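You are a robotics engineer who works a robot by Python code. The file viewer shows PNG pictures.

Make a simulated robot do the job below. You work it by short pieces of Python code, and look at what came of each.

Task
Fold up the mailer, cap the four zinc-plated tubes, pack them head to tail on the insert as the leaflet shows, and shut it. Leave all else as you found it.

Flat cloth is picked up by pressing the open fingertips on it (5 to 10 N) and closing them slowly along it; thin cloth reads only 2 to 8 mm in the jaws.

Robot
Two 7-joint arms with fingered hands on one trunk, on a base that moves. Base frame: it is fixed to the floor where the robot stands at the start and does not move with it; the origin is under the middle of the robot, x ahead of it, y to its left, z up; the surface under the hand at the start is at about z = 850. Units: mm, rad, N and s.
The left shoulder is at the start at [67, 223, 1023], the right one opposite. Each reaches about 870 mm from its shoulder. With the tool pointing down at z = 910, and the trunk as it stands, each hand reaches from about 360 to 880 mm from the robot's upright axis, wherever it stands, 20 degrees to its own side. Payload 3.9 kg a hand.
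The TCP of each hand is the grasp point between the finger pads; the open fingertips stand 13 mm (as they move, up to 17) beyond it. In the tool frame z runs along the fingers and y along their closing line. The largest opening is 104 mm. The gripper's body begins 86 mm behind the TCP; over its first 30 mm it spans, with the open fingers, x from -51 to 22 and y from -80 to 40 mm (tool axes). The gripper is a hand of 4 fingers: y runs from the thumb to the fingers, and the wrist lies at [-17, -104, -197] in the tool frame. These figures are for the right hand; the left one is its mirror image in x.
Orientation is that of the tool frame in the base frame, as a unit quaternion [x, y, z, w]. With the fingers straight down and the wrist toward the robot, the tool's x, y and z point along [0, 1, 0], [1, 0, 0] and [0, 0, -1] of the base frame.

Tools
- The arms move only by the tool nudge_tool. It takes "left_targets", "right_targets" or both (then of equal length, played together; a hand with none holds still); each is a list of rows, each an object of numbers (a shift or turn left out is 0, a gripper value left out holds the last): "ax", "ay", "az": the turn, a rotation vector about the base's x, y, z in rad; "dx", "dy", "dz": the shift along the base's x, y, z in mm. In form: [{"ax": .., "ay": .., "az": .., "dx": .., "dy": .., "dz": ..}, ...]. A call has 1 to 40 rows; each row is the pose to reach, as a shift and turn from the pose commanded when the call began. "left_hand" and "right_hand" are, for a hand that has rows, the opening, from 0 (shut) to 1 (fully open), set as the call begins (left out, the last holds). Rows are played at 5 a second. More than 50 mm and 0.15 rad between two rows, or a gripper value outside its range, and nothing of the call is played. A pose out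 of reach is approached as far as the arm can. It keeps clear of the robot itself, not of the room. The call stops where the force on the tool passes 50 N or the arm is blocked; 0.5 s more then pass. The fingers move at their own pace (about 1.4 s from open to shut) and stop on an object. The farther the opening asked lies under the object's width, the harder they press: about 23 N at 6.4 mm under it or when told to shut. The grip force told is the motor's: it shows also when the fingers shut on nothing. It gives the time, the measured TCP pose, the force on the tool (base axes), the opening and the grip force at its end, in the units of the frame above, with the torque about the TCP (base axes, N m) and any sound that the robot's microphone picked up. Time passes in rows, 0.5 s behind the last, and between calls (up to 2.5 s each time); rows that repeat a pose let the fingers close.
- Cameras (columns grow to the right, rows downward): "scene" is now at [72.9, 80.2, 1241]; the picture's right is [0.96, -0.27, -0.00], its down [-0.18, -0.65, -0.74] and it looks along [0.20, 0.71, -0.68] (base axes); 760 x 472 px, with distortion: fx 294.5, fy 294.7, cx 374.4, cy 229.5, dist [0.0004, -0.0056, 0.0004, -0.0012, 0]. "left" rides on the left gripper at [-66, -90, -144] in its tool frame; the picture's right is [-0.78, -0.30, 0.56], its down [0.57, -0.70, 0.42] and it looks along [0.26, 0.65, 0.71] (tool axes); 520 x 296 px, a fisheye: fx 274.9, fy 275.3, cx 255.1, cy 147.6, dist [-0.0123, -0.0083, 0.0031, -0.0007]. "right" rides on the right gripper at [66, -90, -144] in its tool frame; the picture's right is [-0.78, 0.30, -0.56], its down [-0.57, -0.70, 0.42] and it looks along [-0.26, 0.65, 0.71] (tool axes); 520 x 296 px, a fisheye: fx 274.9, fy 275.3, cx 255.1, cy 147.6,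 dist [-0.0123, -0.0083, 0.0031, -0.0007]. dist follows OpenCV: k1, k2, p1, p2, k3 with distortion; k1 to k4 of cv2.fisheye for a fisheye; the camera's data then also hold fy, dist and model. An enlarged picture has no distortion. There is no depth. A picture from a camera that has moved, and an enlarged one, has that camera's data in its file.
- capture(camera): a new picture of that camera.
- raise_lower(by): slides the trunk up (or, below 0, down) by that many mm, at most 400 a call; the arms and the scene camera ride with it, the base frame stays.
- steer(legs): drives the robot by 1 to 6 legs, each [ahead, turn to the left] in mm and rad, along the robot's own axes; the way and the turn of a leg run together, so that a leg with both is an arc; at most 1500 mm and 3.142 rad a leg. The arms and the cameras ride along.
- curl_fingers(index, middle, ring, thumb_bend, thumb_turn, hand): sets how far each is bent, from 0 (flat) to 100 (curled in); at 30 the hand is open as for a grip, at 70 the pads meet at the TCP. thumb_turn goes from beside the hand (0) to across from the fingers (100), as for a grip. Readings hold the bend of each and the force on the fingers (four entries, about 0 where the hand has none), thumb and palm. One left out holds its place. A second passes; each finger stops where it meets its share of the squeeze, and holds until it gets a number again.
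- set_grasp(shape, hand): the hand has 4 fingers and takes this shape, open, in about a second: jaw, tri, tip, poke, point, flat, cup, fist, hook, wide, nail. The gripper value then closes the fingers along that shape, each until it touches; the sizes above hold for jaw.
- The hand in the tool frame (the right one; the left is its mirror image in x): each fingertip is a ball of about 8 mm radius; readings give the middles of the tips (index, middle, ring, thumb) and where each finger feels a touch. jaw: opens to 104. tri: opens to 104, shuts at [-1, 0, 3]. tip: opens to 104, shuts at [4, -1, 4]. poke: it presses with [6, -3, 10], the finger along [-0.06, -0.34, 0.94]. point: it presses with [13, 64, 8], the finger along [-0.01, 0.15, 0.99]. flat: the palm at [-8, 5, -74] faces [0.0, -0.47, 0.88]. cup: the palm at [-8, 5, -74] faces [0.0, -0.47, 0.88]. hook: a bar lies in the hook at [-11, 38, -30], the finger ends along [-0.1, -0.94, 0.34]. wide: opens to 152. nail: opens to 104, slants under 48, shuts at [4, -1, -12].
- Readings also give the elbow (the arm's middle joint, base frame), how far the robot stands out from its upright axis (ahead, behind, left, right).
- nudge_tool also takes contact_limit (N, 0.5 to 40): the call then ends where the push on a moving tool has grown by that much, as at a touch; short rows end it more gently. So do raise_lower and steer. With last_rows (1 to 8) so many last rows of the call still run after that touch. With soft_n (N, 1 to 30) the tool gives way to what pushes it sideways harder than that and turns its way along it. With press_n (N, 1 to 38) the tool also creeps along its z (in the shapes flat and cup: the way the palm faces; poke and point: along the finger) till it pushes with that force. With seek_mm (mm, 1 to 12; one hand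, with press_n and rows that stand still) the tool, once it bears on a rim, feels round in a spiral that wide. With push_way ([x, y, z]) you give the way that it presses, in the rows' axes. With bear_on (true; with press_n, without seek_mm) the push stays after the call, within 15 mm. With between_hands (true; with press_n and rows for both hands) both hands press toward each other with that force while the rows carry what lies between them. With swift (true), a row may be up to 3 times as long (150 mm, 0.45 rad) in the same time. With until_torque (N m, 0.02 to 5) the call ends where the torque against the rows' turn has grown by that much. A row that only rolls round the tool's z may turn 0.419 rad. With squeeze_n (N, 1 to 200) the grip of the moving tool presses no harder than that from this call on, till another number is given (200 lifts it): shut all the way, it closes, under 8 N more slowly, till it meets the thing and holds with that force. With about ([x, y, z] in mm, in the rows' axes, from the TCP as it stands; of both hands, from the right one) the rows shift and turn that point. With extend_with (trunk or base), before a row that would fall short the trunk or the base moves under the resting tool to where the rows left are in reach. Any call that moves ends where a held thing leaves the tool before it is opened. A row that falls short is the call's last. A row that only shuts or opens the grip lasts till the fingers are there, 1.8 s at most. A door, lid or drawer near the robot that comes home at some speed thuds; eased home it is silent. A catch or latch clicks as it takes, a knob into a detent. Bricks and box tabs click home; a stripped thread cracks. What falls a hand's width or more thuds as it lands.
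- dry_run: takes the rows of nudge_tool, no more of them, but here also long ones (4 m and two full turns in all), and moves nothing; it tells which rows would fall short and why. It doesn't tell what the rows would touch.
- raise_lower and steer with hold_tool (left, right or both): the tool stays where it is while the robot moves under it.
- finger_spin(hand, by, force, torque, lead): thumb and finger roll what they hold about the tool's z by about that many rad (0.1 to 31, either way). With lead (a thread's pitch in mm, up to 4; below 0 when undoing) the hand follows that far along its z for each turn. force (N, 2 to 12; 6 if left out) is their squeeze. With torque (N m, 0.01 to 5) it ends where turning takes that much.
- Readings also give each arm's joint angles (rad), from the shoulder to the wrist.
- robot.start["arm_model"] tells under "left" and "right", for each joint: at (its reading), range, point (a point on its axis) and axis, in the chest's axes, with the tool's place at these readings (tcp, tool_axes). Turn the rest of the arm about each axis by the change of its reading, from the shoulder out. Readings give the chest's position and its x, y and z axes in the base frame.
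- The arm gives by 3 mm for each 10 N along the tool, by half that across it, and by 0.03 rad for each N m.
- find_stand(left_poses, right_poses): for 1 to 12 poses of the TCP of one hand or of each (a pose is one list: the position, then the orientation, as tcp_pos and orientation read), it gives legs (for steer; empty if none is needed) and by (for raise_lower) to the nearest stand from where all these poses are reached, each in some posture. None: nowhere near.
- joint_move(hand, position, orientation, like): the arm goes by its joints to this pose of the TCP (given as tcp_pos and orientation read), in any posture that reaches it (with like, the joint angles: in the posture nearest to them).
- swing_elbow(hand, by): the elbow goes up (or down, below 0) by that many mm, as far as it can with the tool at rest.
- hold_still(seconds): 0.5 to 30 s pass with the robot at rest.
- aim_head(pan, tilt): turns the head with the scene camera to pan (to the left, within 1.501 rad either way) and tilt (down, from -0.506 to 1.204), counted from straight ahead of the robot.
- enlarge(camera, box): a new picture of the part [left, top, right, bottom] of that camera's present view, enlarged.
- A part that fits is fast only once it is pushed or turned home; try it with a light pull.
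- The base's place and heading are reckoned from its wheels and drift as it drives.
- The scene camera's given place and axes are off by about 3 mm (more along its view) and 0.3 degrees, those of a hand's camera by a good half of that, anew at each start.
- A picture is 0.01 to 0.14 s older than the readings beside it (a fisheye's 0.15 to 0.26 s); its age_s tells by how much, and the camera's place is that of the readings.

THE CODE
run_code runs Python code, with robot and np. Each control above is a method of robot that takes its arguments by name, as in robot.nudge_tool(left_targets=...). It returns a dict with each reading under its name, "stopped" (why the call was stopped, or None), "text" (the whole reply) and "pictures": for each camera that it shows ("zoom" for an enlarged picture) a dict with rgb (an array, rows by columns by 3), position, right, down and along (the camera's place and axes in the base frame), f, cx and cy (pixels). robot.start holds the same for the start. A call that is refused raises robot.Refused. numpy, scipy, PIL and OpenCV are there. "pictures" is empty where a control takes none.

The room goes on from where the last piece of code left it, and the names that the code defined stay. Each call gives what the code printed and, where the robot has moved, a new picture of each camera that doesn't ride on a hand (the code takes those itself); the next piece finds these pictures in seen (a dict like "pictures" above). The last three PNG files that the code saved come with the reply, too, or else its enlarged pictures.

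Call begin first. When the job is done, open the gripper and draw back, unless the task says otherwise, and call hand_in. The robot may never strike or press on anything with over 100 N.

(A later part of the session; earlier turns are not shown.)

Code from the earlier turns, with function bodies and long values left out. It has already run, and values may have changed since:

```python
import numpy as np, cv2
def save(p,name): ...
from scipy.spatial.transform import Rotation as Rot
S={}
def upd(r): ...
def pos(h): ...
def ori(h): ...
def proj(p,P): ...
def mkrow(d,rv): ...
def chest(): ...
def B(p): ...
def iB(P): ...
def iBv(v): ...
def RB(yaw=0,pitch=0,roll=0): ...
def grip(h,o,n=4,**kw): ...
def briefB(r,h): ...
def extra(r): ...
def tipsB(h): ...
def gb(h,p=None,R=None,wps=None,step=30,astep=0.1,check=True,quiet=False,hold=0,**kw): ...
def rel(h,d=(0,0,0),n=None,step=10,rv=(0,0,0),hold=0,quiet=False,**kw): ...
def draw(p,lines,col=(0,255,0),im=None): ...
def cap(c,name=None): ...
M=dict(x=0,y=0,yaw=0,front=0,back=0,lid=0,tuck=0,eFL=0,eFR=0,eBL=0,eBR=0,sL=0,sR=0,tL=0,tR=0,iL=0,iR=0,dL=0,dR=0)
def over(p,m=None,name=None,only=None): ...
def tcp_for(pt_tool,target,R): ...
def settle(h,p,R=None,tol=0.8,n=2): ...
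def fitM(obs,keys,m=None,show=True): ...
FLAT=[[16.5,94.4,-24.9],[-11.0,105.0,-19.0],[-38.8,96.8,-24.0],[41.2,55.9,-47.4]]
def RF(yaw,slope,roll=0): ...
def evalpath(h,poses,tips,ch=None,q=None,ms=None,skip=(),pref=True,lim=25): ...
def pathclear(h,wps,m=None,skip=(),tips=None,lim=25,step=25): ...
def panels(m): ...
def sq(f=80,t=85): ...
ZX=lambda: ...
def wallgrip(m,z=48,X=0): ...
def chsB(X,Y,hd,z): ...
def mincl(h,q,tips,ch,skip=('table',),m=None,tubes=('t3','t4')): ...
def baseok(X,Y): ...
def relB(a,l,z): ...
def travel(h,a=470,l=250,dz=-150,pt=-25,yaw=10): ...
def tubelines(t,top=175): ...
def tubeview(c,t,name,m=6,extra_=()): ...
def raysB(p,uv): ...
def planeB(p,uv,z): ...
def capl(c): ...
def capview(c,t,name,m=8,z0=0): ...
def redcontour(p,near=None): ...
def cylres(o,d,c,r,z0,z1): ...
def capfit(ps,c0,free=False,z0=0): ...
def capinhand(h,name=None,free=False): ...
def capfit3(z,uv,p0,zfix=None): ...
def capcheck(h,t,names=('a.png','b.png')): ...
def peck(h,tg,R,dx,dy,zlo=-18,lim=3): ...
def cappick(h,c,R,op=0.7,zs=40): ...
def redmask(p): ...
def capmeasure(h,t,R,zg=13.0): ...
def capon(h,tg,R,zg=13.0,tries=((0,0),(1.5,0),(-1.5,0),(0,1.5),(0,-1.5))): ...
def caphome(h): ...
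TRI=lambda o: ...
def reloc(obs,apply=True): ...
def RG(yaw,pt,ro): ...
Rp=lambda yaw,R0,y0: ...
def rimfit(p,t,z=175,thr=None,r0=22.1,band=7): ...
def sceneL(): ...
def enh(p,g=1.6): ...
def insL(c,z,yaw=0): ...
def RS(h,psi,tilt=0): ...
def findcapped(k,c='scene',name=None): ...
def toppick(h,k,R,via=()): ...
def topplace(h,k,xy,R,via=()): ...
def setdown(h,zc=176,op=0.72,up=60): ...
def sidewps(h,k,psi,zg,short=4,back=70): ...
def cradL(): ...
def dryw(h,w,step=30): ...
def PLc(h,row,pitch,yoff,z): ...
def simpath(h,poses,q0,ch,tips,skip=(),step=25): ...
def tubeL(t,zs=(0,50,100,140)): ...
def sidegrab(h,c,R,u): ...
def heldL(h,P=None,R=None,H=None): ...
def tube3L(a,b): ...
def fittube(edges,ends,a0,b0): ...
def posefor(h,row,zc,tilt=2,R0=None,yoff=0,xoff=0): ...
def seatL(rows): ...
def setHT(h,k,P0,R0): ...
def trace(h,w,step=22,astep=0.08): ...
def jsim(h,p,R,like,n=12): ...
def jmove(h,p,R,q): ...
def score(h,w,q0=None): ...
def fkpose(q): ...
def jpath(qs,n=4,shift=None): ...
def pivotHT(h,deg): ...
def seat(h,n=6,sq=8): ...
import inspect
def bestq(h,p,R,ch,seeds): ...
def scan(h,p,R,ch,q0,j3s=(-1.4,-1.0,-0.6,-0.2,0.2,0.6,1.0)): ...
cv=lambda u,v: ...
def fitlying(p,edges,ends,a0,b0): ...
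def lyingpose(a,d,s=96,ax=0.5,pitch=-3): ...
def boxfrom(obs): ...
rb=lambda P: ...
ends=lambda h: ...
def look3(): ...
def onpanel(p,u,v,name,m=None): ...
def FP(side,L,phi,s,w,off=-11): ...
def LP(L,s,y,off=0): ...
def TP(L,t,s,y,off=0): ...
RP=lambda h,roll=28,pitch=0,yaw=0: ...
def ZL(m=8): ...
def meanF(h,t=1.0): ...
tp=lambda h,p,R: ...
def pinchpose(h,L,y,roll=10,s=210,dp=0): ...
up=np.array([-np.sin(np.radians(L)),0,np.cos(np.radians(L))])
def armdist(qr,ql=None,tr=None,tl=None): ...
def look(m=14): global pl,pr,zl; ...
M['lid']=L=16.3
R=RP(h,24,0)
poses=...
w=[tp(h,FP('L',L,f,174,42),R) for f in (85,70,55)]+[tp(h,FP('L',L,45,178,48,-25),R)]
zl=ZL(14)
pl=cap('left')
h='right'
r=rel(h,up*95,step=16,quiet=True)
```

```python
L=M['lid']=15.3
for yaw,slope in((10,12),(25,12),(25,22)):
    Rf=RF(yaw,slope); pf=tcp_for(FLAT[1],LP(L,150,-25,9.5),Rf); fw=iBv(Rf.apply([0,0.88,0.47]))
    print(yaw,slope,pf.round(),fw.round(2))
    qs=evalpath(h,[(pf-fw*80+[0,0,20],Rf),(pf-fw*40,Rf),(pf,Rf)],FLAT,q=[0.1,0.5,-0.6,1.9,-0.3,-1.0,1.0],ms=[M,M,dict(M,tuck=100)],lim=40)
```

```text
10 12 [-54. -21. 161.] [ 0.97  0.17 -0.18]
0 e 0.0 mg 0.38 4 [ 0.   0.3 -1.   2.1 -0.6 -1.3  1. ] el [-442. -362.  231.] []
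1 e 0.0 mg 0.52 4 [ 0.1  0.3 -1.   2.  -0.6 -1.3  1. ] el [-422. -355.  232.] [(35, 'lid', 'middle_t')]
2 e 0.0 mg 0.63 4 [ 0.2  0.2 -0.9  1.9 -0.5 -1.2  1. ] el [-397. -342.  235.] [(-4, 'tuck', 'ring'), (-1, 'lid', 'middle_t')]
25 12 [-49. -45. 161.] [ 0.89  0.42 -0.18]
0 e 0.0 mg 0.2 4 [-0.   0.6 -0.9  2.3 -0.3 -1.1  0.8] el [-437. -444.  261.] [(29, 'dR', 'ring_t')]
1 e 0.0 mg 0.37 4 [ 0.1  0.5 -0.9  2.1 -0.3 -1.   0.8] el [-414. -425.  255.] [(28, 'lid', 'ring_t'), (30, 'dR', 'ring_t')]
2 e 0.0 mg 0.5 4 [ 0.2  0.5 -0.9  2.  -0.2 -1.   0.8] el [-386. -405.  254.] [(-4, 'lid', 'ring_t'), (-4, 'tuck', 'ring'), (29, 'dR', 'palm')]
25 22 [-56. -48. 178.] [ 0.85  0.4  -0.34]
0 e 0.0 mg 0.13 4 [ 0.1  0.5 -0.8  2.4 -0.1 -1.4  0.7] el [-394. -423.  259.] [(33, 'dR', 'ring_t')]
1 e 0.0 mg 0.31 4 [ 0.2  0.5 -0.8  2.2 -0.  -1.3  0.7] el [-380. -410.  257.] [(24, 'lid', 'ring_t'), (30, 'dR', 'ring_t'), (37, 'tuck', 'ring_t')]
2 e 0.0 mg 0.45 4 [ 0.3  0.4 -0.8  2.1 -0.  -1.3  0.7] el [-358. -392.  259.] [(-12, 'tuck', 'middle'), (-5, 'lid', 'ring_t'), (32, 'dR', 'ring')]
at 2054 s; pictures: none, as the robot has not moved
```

```python
Rf=RF(6,4); pf=tcp_for(FLAT[1],LP(L,136,-20,9.5),Rf); fw=iBv(Rf.apply([0,0.88,0.47])); print(pf)
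wR=[(np.array([-35,-10,365.]),RB(0,-14,0)),(np.array([-60,0,290.]),RB(0,-14,0)),(np.array([-85,-5,215.]),RB(3,-20,0)),(pf-fw*45+[0,0,8],Rf)]
b=pathclear('right',wR,M,lim=60); qq=trace('right',wR); print(qq[:,3].max(),min(armdist(q) for q in qq))
qs=evalpath('right',[(pf-fw*45+[0,0,8],Rf),(pf,Rf)],FLAT,q=qq[-1],ms=[M,dict(M,tuck=100)],lim=60,pref=False); qR=qs[-1]
TL=S['left_fingertips']; PM=np.array(TL[1])
ts=[0,20,45,70,90,100]; Rl=RB(0,0,0)
posesL=[(tcp_for(PM,TP(L,0,43,55,-24)+[0,0,55],Rl),Rl),(tcp_for(PM,TP(L,0,43,55,-24),Rl),Rl)]+[(tcp_for(PM,TP(L,t,43,55,-11),Rl),Rl) for t in ts]
ql=evalpath('left',posesL,TL,q=S['left_joint angles'],ms=[M,M]+[dict(M,tuck=t) for t in ts],lim=40)
print([armdist(qR,q,tr=FLAT) for q in ql]); print([p.round().tolist() for p,_ in posesL])
```

```text
[-42.161  -8.535 134.567]
  path right margin 0.09 err 0.0 q [ 0.6  0.5 -1.4  1.9 -0.5 -1.5  1.7] [(21, 'tuck', 'middle_t'), (50, 'front', 'thumb_t'), (55, 'lid', 'middle_t')]
15 j5 -0.5 0.1 j6 -1.9 -1.46 j2 0.4 0.5
2.0979012479370662 (88, 'cam', 'w6')
0 e 0.0 mg 0.55 6 [ 0.6  0.5 -1.4  1.9 -0.5 -1.5  1.7] el [-289. -392.  297.] [(40, 'lid', 'middle_t'), (55, 'dR', 'ring_t')]
1 e 0.0 mg 0.65 6 [ 0.6  0.5 -1.4  1.8 -0.4 -1.4  1.7] el [-276. -383.  304.] [(-1, 'lid', 'middle_t'), (19, 'tuck', 'index'), (47, 'dR', 'ring_t')]
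0 e 0.0 mg 0.1 6 [ 0.7  0.2 -0.4  2.   0.3 -1.9  0.6] el [-298.  192.  321.] []
1 e 0.0 mg 0.22 6 [ 0.6  0.2 -0.4  2.   0.2 -1.8  0.6] el [-328.  199.  296.] [(14, 'tuck', 'index_t'), (39, 'lid', 'index_t')]
2 e 0.001 mg 0.21 6 [ 0.6  0.3 -0.4  2.   0.2 -1.8  0.6] el [-337.  201.  290.] [(1, 'tuck', 'index_t'), (34, 'lid', 'index_t')]
3 e 0.0 mg 0.19 6 [ 0.5  0.3 -0.5  2.1  0.2 -1.8  0.6] el [-347.  203.  283.] [(1, 'tuck', 'index_t'), (34, 'lid', 'index_t')]
4 e 0.0 mg 0.19 6 [ 0.5  0.3 -0.5  2.1  0.1 -1.8  0.6] el [-362.  206.  274.] [(1, 'tuck', 'index_t'), (34, 'lid', 'index_t')]
5 e 0.0 mg 0.23 6 [ 0.4  0.3 -0.5  2.2  0.1 -1.8  0.6] el [-379.  210.  266.] [(0, 'tuck', 'index_t'), (34, 'lid', 'index_t')]
6 e 0.0 mg 0.27 6 [ 0.4  0.3 -0.5  2.2  0.1 -1.7  0.6] el [-390.  212.  262.] [(0, 'tuck', 'index_t'), (33, 'lid', 'middle_t')]
7 e 0.0 mg 0.29 6 [ 0.4  0.3 -0.5  2.1  0.1 -1.7  0.6] el [-394.  213.  260.] [(0, 'tuck', 'index_t'), (30, 'lid', 'middle_t'), (38, 'dL', 'ring_t')]
[(116, 'cam', 'elbow'), (96, 'index', 'thumb_t'), (94, 'index', 'index_t'), (87, 'index', 'index_t'), (74, 'index', 'index_t'), (59, 'index', 'index_t'), (46, 'index', 'index_t'), (39, 'index', 'index_t')]
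[[6.0, 53.0, 382.0], [6.0, 53.0, 327.0], [-6.0, 53.0, 324.0], [-21.0, 54.0, 321.0], [-37.0, 54.0, 310.0], [-47.0, 54.0, 294.0], [-50.0, 54.0, 279.0], [-49.0, 54.0, 271.0]]
at 2054 s; pictures: none, as the robot has not moved
```

```python
r=upd(robot.raise_lower(by=45,hold_tool='both')); print(r['stopped'],iB(chest()[0]).round(),iB(S['left_elbow']).round(),iB(pos('left')).round(),iB(pos('right')).round())
h='right'
wR=[(np.array([-40,-15,368.]),RB(0,-16,0)),(np.array([-65,-10,290.]),RB(0,-18,0)),(np.array([-90,-12,215.]),RB(3,-22,0)),(pf-fw*55+[0,0,20],Rf)]
b=pathclear(h,wR,M,lim=60); assert dryw(h,wR)
gb(h,wps=wR,step=18,hold=1)
upd(robot.set_grasp(shape='flat',hand=h)); upd(robot.hold_still(seconds=0.7)); print(S[h+'_fingertips'],[t.round() for t in tipsB(h)])
look()
```

```text
None [-561.  -91.  558.] [-447.  220.  289.] [-14. 172. 233.] [  6. -44. 369.]
  path right margin 0.17 err 0.0 q [ 0.5  0.5 -1.5  1.8 -0.6 -1.4  1.7] [(27, 'tuck', 'middle_t')]
every row is in reach
right t=2059.8 stop=None B=[-95.7 -14.4 157.4] F=[-0.2 -0.5 -0.4] T=[0.   0.01 0.01] open=44.0 grip=0.1 ff=[0.0, 0.0, 0.0, 0.0, 0.0, 0.0]
   elbowB=[-302. -394.  334.] j=[ 0.51  0.52 -1.47  1.82 -0.57 -1.42  1.74]
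[[16.5, 94.4, -23.7], [-11.0, 105.9, -18.8], [-39.3, 96.7, -25.2], [41.9, 55.6, -46.6]] [array([-24.,  10., 221.]), array([ -8., -16., 221.]), array([-16., -45., 223.]), array([-71.,  31., 224.])]
at 2061 s; pictures: scene, a.png, b.png, c.png
```

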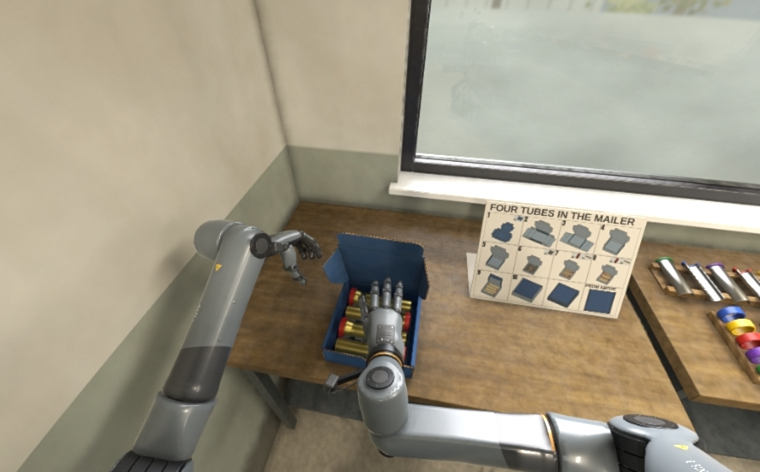

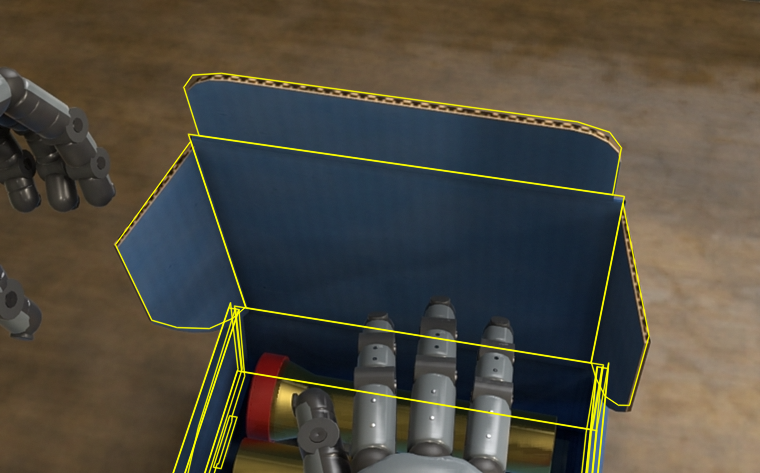

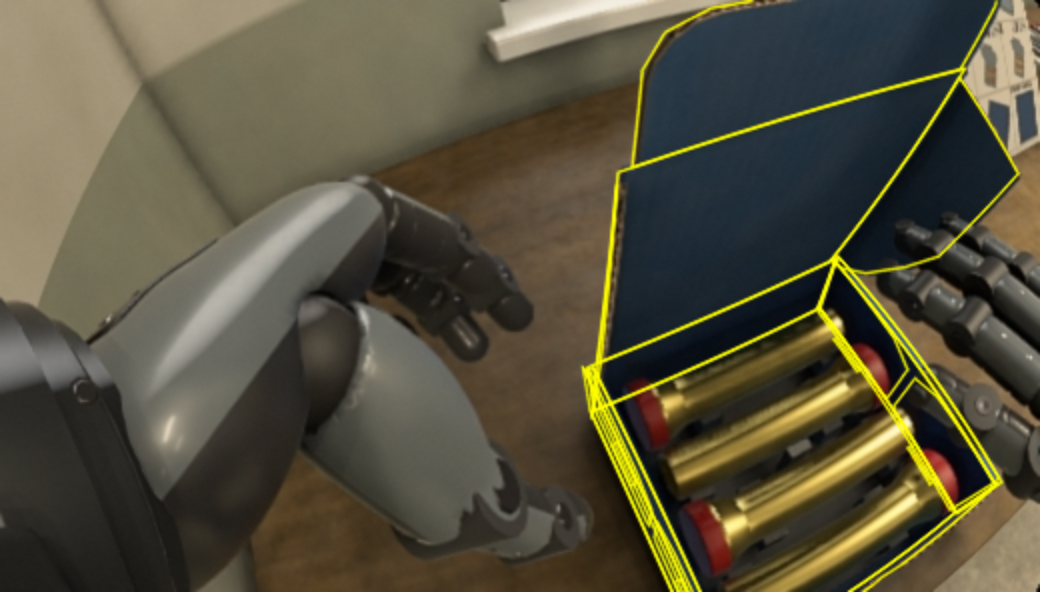

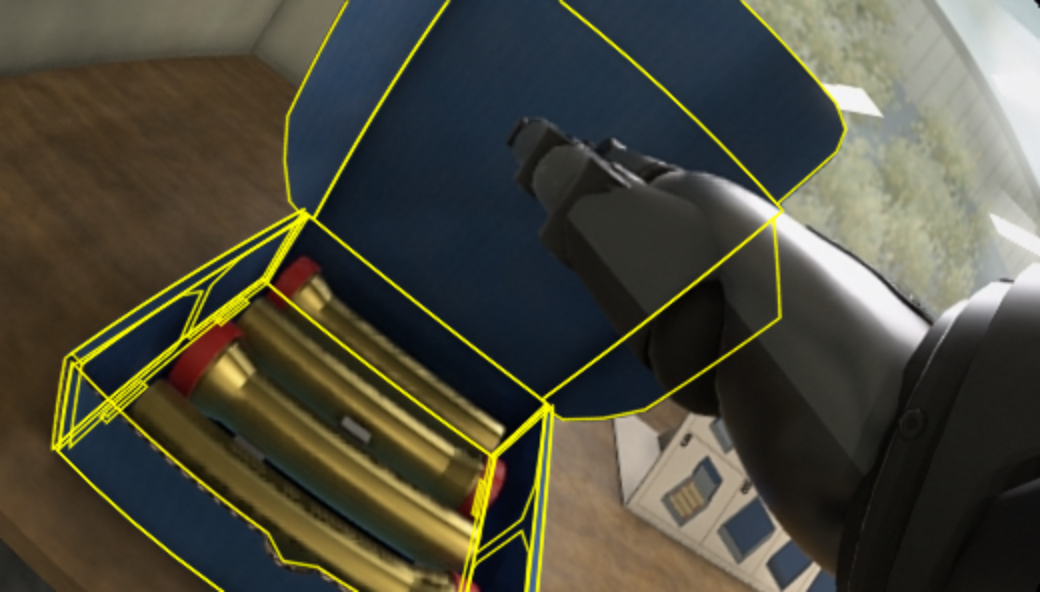

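```python
r=gb('right',pf,Rf,step=6,hold=1,contact_limit=2); settle('right',pf,Rf,tol=1); print(meanF('right'),S['right_finger forces'])
h='left'; Rl=RB(0,-6,0); PM=np.array(S['left_fingertips'][1])
tl=lambda t,s=43,off=-11,y=50,L_=None:(tcp_for(PM,TP(M['lid'] if L_ is None else L_,t,s,y,off),Rl),Rl)
w=[(np.array([-5,175,360.]),RB(0,-6,-10)),(tl(0,43,-26)[0]+[0,0,55],Rl)]; b=pathclear(h,w+[tl(0,43,-26)],M,lim=60); assert dryw(h,w)
gb(h,wps=w,step=20,hold=1); settle(h,*w[-1],tol=1.5)
r=gb(h,*tl(0,43,-26),step=8,hold=1,contact_limit=2.5); look()
```

```text
right t=2064.1 stop=None B=[-43.2  -8.5 133.8] F=[ 0.3 -0.1 -1.2] T=[ 0.02 -0.02  0.03] open=0.0 grip=0.1 ff=[0.0, 0.1, 0.0, 0.0, 0.1, 0.1]
   elbowB=[-286. -374.  338.] j=[ 0.57  0.47 -1.43  1.64 -0.51 -1.28  1.77]
right settled [-42.1  -8.4 136.6]
[0.1  0.33 0.07] [0.0, 0.0, 0.0, 0.0, 0.0, 0.0]
  path left margin 0.3 err 0.0 q [ 0.4  0.3 -0.5  2.   0.1 -1.6  0.6] [(16, 'tuck', 'middle_t'), (27, 'dL', 'index_t'), (40, 'lid', 'index_t')]
every row is in reach
left t=2069.7 stop=None B=[  9.8  46.8 378.1] F=[0.8 0.  0.6] T=[0.03 0.01 0.03] open=63.4 grip=0.0 ff=[0.0, 0.0, 0.1, 0.0, 0.1, 0.0]
   elbowB=[-336.  201.  333.] j=[ 0.56  0.26 -0.47  2.02  0.13 -1.7   0.6 ]
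left settled [  8.1  49.1 379.7]
left t=2072.9 stop=None B=[  5.8  48.9 323.8] F=[-0.2 -0.5  0.1] T=[-0.04  0.01 -0.01] open=63.4 grip=0.0 ff=[0.0, 0.0, 0.0, 0.0, 0.0, 0.0]
   elbowB=[-369.  209.  317.] j=[ 0.44  0.28 -0.52  2.    0.07 -1.57  0.61]
at 2073 s; pictures: scene, a.png, b.png, c.png
```

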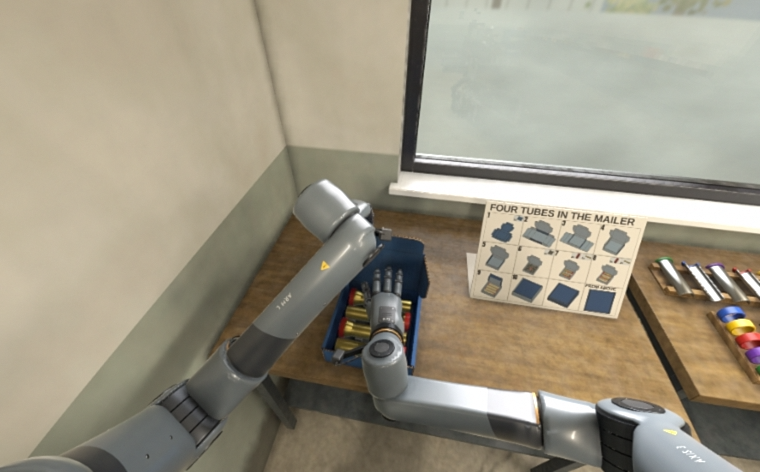

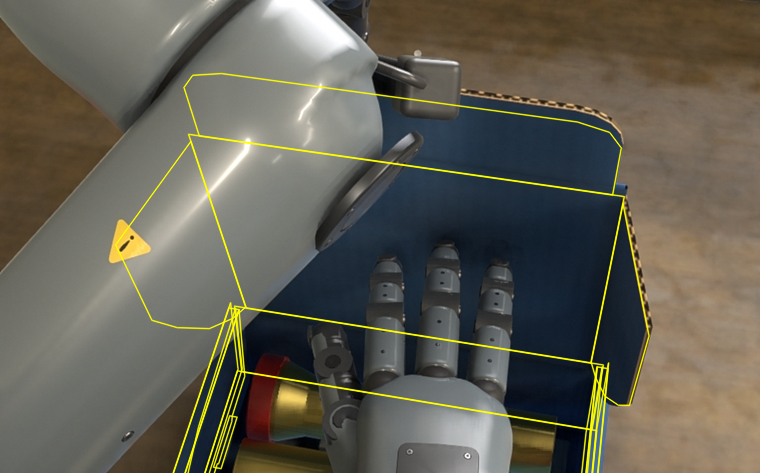

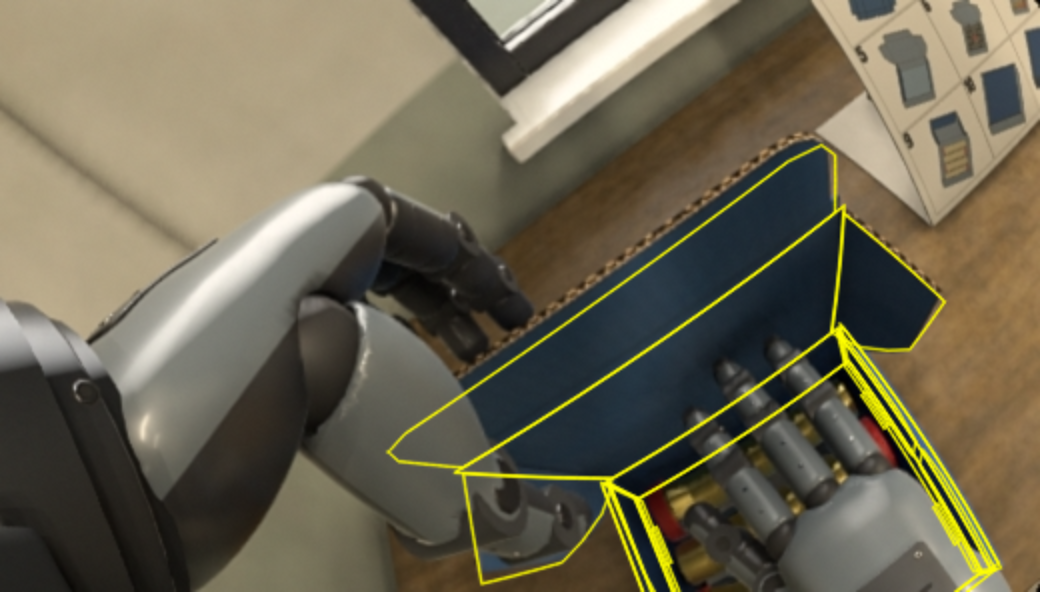

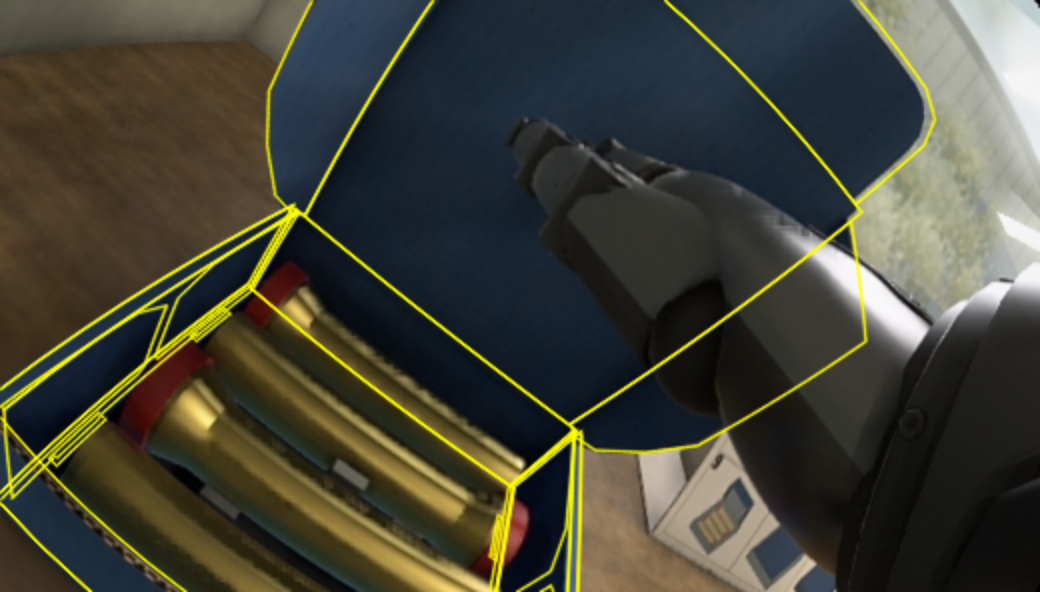

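```python
r=gb(h,wps=[tl(t) for t in (0,15,32,50)],step=5,hold=1); print(meanF(h),S[h+'_finger forces'],S.get(h+'_touch'),iBv(S['right_ft_force']).round(1),S['right_finger forces'],S['right_fingertips'])
M['tuck']=45; look()
```

```text
left t=2076.0 stop=None B=[-37.9  48.8 305.6] F=[ 3.6 -0.1  3.9] T=[-0.04 -0.12  0.01] open=62.7 grip=0.1 ff=[3.9, 1.4, 0.0, 0.1, 0.0, 0.0]
   elbowB=[-411.  216.  298.] j=[ 0.29  0.31 -0.58  2.14 -0.01 -1.56  0.64]
[ 3.51 -0.43  4.16] [3.7, 1.7, 0.0, 0.0, 0.0, 0.0] [[-10.5, 33.2, 6.6], [11.3, 33.0, 7.8], None, None] [-6.6  1.2 -5. ] [0.0, 8.0, 0.0, 0.1, 0.1, 0.0] [[16.5, 94.4, -23.7], [-10.9, 104.0, -17.0], [-39.3, 96.7, -25.2], [41.9, 55.6, -46.6]]
at 2077 s; pictures: scene, a.png, b.png, c.png
```

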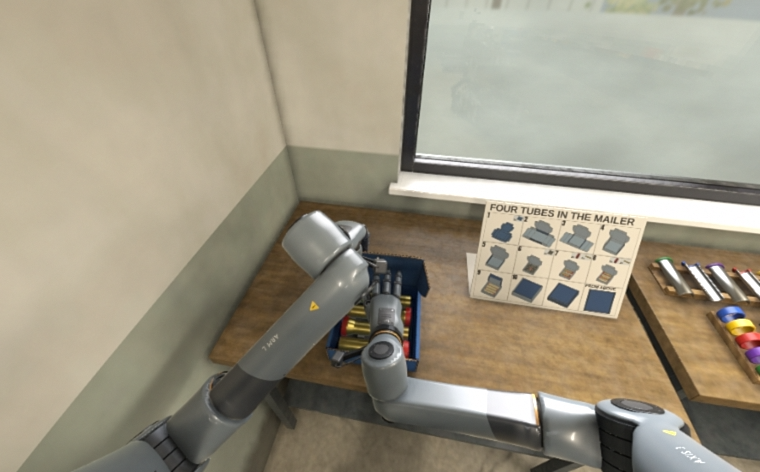

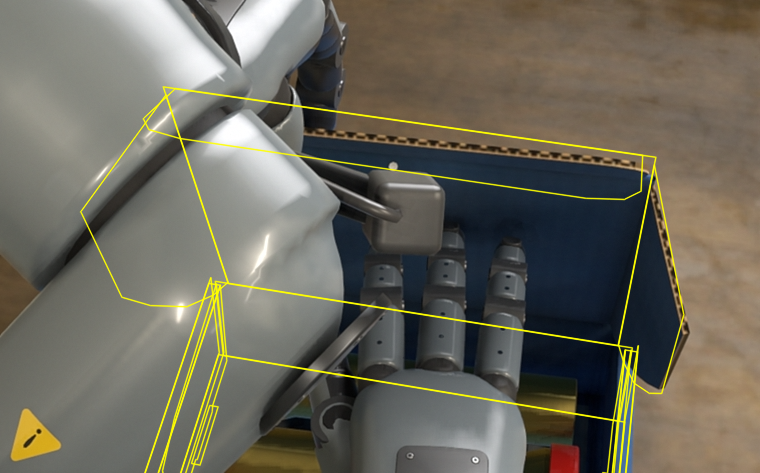

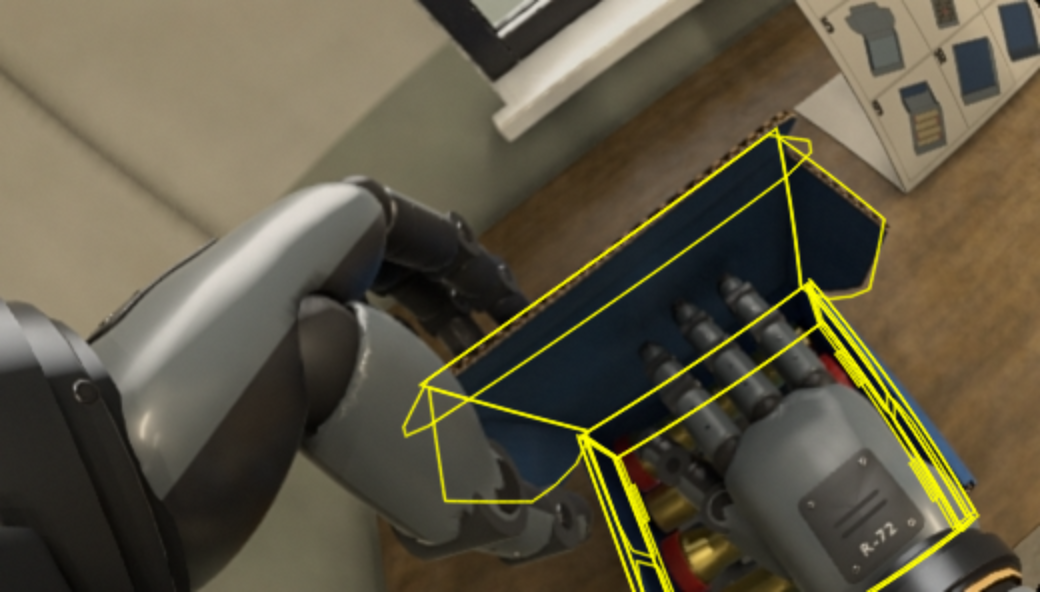

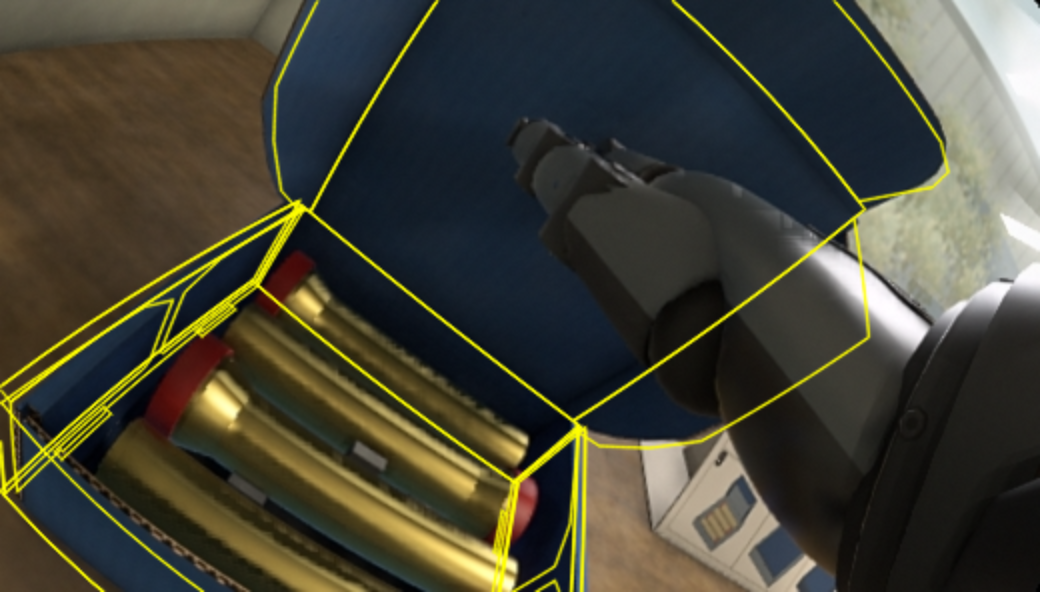

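```python
r=gb('left',wps=[tl(25),tl(0),tl(0,43,-30),(tl(0,43,-30)[0]+[0,30,55],Rl),(np.array([0,150,375.]),Rl)],step=12,hold=1)
r=rel('right',(-50,0,10),step=12,hold=1)
M['tuck']=10
zl=ZL(14); save(enh(zl),'a.png'); z=ZX(); save(enh(z),'b.png'); pl=cap('left'); save(cv2.resize(pl['rgb'],None,fx=2,fy=2),'c.png')
```

```text
left t=2081.3 stop=None B=[  0.1 149.7 371.2] F=[-0.4 -0.3  0.1] T=[ 0.02 -0.01  0.03] open=62.4 grip=0.1 ff=[0.0, 0.0, 0.0, 0.0, 0.1, 0.1]
   elbowB=[-373.  247.  326.] j=[ 0.43  0.37 -0.25  2.1   0.27 -1.66  0.42]
right t=2083.0 stop=None B=[-91.2  -8.3 149.8] F=[0.5 0.8 0. ] T=[ 0.   -0.03 -0.02] open=0.0 grip=0.0 ff=[0.0, 0.0, 0.0, 0.0, 0.0, 0.1]
   elbowB=[-301. -384.  330.] j=[ 0.52  0.49 -1.47  1.78 -0.56 -1.4   1.74]
at 2083 s; pictures: scene, a.png, b.png, c.png
```

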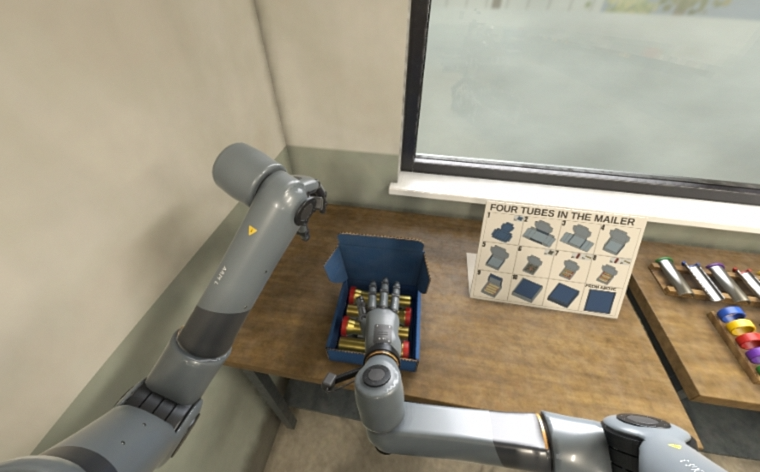

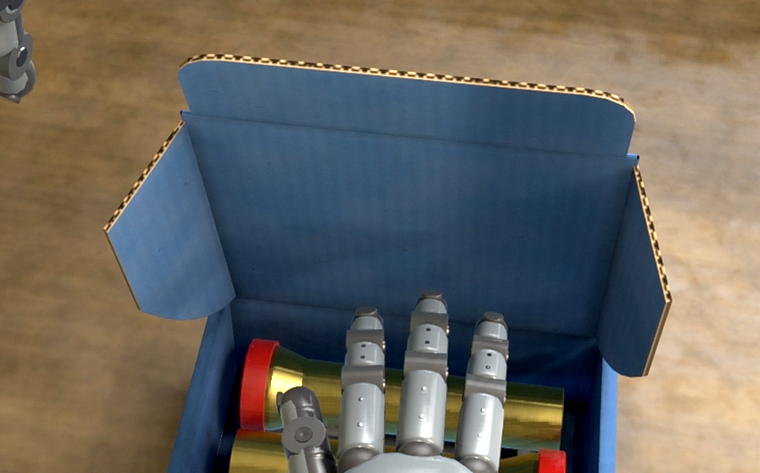

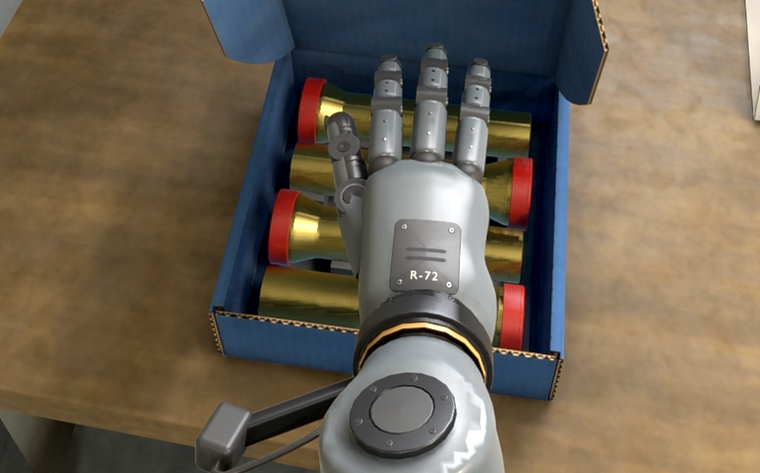

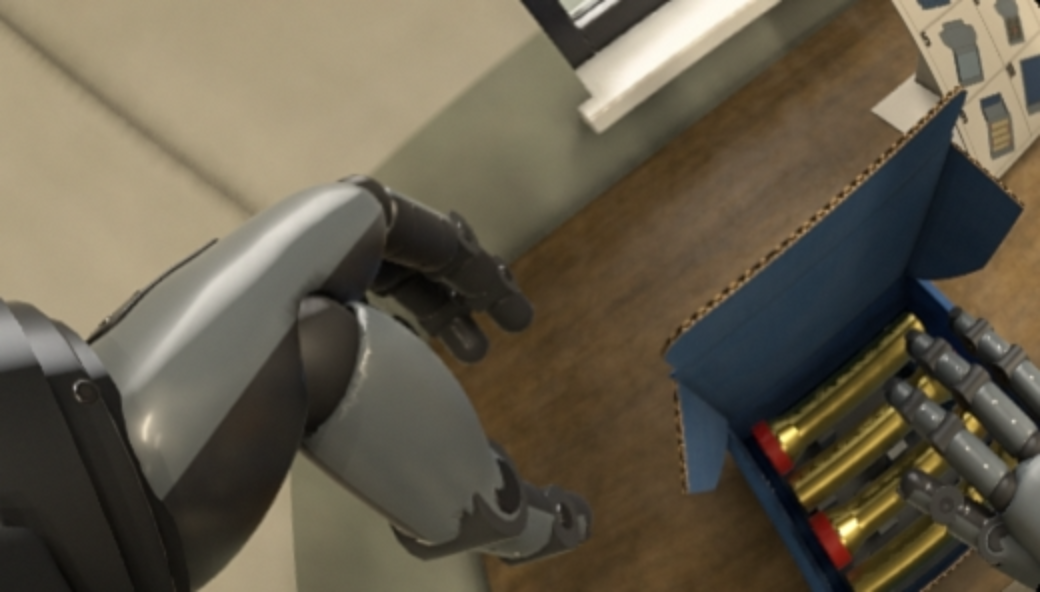

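```python
print({k:proj(z,B(panels(M)[k])).round().tolist() for k in('front','sL','sR')})
obs=[(z,'front',1,215,311),(z,'front',5,558,357),(z,'sL',0,222,355),(z,'sR',0,551,399),(zl,'lid',0,235,297),(zl,'lid',1,181,114),(zl,'lid',2,639,158),(zl,'dL',5,106,231),(zl,'dR',5,669,299),(zl,'dL',4,140,310),(zl,'dR',4,645,375),(zl,'tuck',3,215,57),(zl,'tuck',4,586,93),
 (pl,'dL',5,688/2,491/2),(pl,'dR',5,1022/2,206/2),(pl,'lid',1,672/2,377/2)]
fitM(obs,['x','y','yaw','lid','dL','dR','tuck'])
save(over(zl),'a.png'); save(draw(z,seatL([1,2,3,4]),im=over(z)),'b.png'); save(cv2.resize(over(pl),None,fx=2,fy=2),'c.png')
```

```text
{'front': [[211.0, 357.0], [199.0, 313.0], [348.0, 342.0], [366.0, 353.0], [382.0, 349.0], [539.0, 380.0], [530.0, 422.0]], 'sL': [[206.0, 358.0], [194.0, 314.0], [285.0, 45.0], [290.0, 95.0]], 'sR': [[534.0, 425.0], [543.0, 383.0], [572.0, 90.0], [563.0, 140.0]]}
{'x': -9.9, 'y': 6.7, 'yaw': 3.2, 'lid': 15.7, 'dL': 60.5, 'dR': 71.5, 'tuck': 4.6} res [ 0.4 -0.1 -1.3 -0.7 -0.2  1.6  0.2  2.8 -1.3 -4.2 -2.3 -1.5 -0.1 -1.1 -0.5  0.8  0.1  1.4  0.7 -0.2 -0.1 -1.2 -0.7  0.7  5.7 -0.4 -1.   1.8  0.5 -0.  -1.8
  0.9]
at 2083 s; pictures: a.png, b.png, c.png
```

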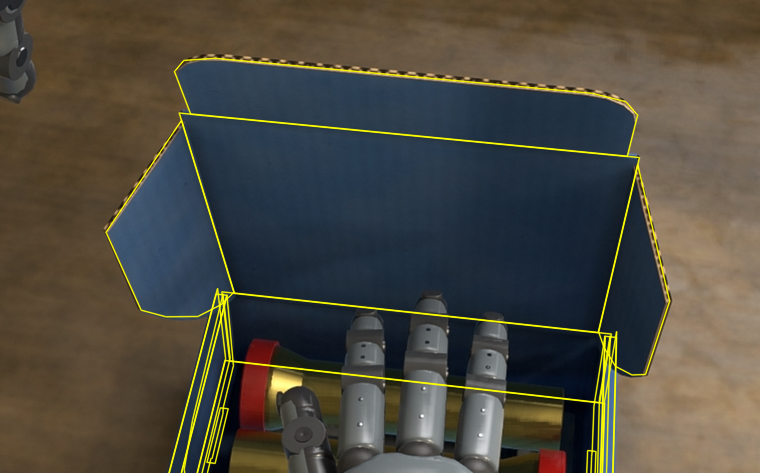

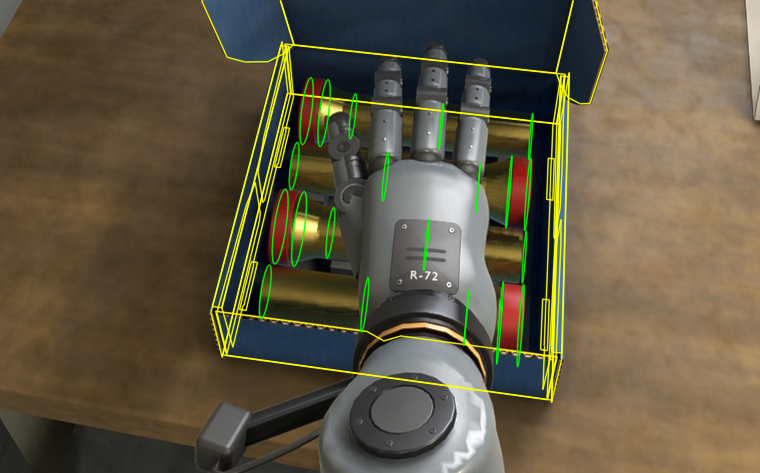

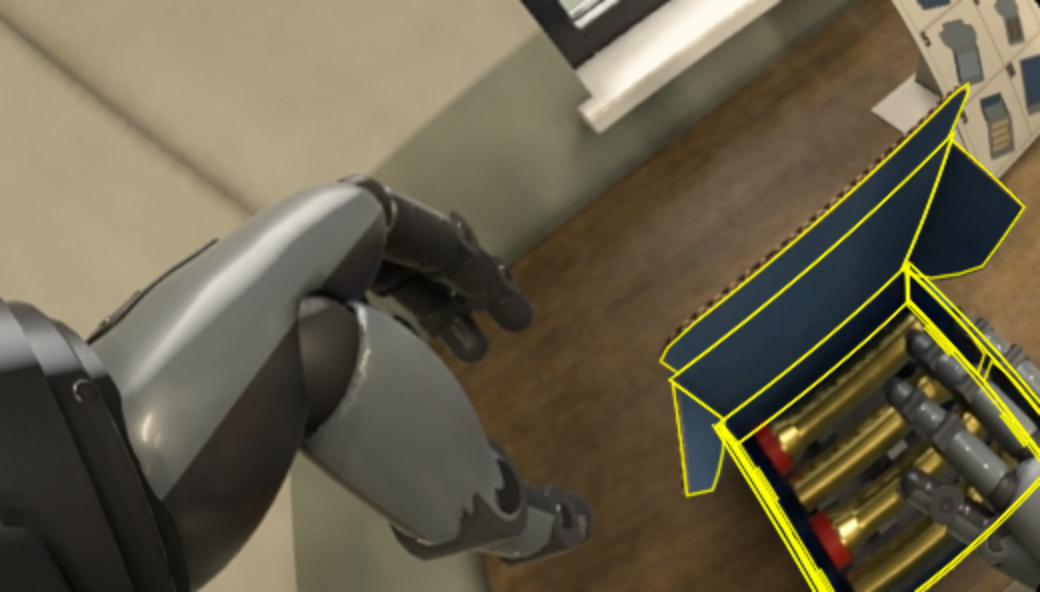

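```python
L=M['lid']
def both(PL,PR,n=3,hold=1,**kw):
    rows={}
    for hh,Ps in(('left',PL),('right',PR)):
        P0,R0=pos(hh),ori(hh); a,Ra=P0,R0; rr=[]
        for k,(p,R) in enumerate(Ps):
            b=B(p); nn=n[k] if isinstance(n,(list,tuple)) else n
            for t in np.linspace(0,1,nn+1)[1:]:
                Rt=Rot.from_rotvec((R*Ra.inv()).as_rotvec()*t)*Ra; rr.append(mkrow(a+(b-a)*t-P0,(Rt*R0.inv()).as_rotvec()))
            a,Ra=b,R
        rows[hh+'_targets']=rr+[rr[-1]]*hold
    r=upd(robot.nudge_tool(**rows,**kw)); briefB(r,'left'); briefB(r,'right'); extra(r); return r
Rf=RF(M['yaw']+2,2); FT=S['right_fingertips']; Rl=RB(M['yaw'],-6,0)
tr=lambda s,off=10.5:(tcp_for(FT[1],LP(L,s,0,off),Rf),Rf)
tl=lambda t,s=47,off=-11,y=8:(tcp_for(PM,TP(L,t,s,y,off),Rl),Rl)
seq=[(0,168),(20,165),(40,160),(60,153),(80,143),(100,130)]
qr=evalpath('right',[tr(s) for t,s in seq],FT,q=S['right_joint angles'],ms=[dict(M,tuck=t) for t,s in seq],lim=30,pref=False)
ql=evalpath('left',[tl(t) for t,s in seq],S['left_fingertips'],q=S['left_joint angles'],ms=[dict(M,tuck=t) for t,s in seq],lim=30,pref=False)
print([armdist(a_,b_) for a_,b_ in zip(qr,ql)])
```

```text
0 e 0.0 mg 0.66 6 [ 0.6  0.4 -1.4  1.6 -0.5 -1.3  1.7] el [-281. -358.  338.] [(0, 'lid', 'middle_t')]
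1 e 0.0 mg 0.67 6 [ 0.6  0.4 -1.4  1.6 -0.5 -1.3  1.8] el [-281. -357.  337.] [(1, 'lid', 'middle_t')]
2 e 0.0 mg 0.68 6 [ 0.6  0.4 -1.4  1.6 -0.5 -1.3  1.8] el [-281. -356.  337.] [(1, 'lid', 'middle_t')]
3 e 0.0 mg 0.69 6 [ 0.6  0.4 -1.4  1.6 -0.5 -1.3  1.8] el [-282. -354.  336.] [(1, 'lid', 'middle_t')]
4 e 0.001 mg 0.71 6 [ 0.6  0.4 -1.4  1.5 -0.5 -1.3  1.8] el [-282. -352.  335.] [(1, 'lid', 'middle_t')]
5 e 0.001 mg 0.74 6 [ 0.6  0.4 -1.4  1.5 -0.5 -1.3  1.8] el [-283. -348.  334.] [(1, 'lid', 'middle_t'), (27, 'tuck', 'ring')]
0 e 0.0 mg 0.39 6 [ 0.5  0.2 -0.6  2.  -0.  -1.6  0.7] el [-361.  181.  315.] [(1, 'tuck', 'middle_t')]
1 e 0.0 mg 0.37 6 [ 0.4  0.2 -0.6  2.  -0.1 -1.6  0.7] el [-372.  183.  309.] [(1, 'tuck', 'index_t')]
2 e 0.0 mg 0.38 6 [ 0.4  0.2 -0.7  2.  -0.1 -1.6  0.7] el [-386.  186.  303.] [(1, 'tuck', 'index_t')]
3 e 0.0 mg 0.4 6 [ 0.3  0.2 -0.7  2.1 -0.1 -1.6  0.8] el [-399.  190.  298.] [(1, 'tuck', 'index_t')]
4 e 0.0 mg 0.44 6 [ 0.3  0.2 -0.7  2.1 -0.1 -1.6  0.8] el [-410.  193.  294.] [(1, 'tuck', 'index_t')]
5 e 0.0 mg 0.48 4 [ 0.3  0.2 -0.7  2.  -0.2 -1.5  0.8] el [-418.  196.  292.] [(1, 'tuck', 'index_t')]
[(45, 'w6', 'fore'), (44, 'w7', 'fore'), (42, 'w7', 'fore'), (38, 'palm', 'thumb_t'), (32, 'palm', 'thumb_t'), (28, 'palm', 'thumb_t')]
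at 2083 s; pictures: none, as the robot has not moved
```

```python
gb('right',*tr(168,35),step=10,hold=1,quiet=True); r=gb('right',*tr(168,9.5),step=5,hold=1,contact_limit=2); settle('right',*tr(168,9.5),tol=1)
h='left'; w=[(tl(0,45,-26)[0]+[0,0,50],Rl)]; b=pathclear(h,w+[tl(0,45,-26)],M,lim=60)
gb(h,wps=w,step=18,hold=1,quiet=True); settle(h,*w[-1],tol=1.5); r=gb(h,*tl(0,46,-24),step=8,hold=1,contact_limit=2.5); assert not r['stopped']; settle(h,*tl(0,46,-24),tol=1.2)
sq=[(3,168),(20,165),(40,160),(60,153)]
r=both([tl(t) for t,s in sq],[tr(s,9.5) for t,s in sq],n=4)
print(meanF('left'),meanF('right',0.5))
M['tuck']=55; look()
```

```text
right t=2085.8 stop=None B=[-41.6   9.2 162.2] F=[0.1 0.6 0.4] T=[-0.03 -0.04  0.01] open=0.0 grip=0.1 ff=[0.1, 0.0, 0.0, 0.0, 0.0, 0.0]
   elbowB=[-282. -356.  339.] j=[ 0.59  0.42 -1.41  1.65 -0.52 -1.35  1.74]
right settled [-39.1  12.3 161.2]
  path left margin 0.29 err 0.0 q [ 0.5  0.2 -0.6  1.9 -0.  -1.6  0.7] [(19, 'tuck', 'middle_t'), (41, 'lid', 'index_t')]
left settled [ 16.6   5.1 375. ]
left t=2091.6 stop=None B=[ 12.7   5.  328.3] F=[-0.3  0.3  0.4] T=[-0.02  0.02 -0.03] open=62.4 grip=0.0 ff=[0.0, 0.1, 0.1, 0.0, 0.0, 0.0]
   elbowB=[-343.  198.  328.] j=[ 0.54  0.26 -0.64  1.92  0.03 -1.61  0.78]
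left settled [ 12.7   2.9 324.3]
left t=2096.5 stop=None B=[-39.5   2.7 301.9] F=[5.1 1.8 3.9] T=[ 0.05 -0.2   0.02] open=61.3 grip=0.1 ff=[1.3, 4.1, 0.0, 0.0, 0.0, 0.1]
   elbowB=[-385.  213.  307.] j=[ 0.39  0.3  -0.73  2.08 -0.07 -1.61  0.83]
right t=2096.5 stop=None B=[-40.1  14.  147.6] F=[-8.8 -0.1  1.8] T=[-0.02 -0.75 -0.07] open=0.0 grip=0.0 ff=[0.1, 8.3, 0.0, 0.0, 0.0, 0.0]
   elbowB=[-285. -354.  332.] j=[ 0.58  0.4  -1.43  1.58 -0.56 -1.32  1.78]
[2.71 1.39 4.4 ] [-7.29 -0.22  0.85]
at 2098 s; pictures: scene, a.png, b.png, c.png
```

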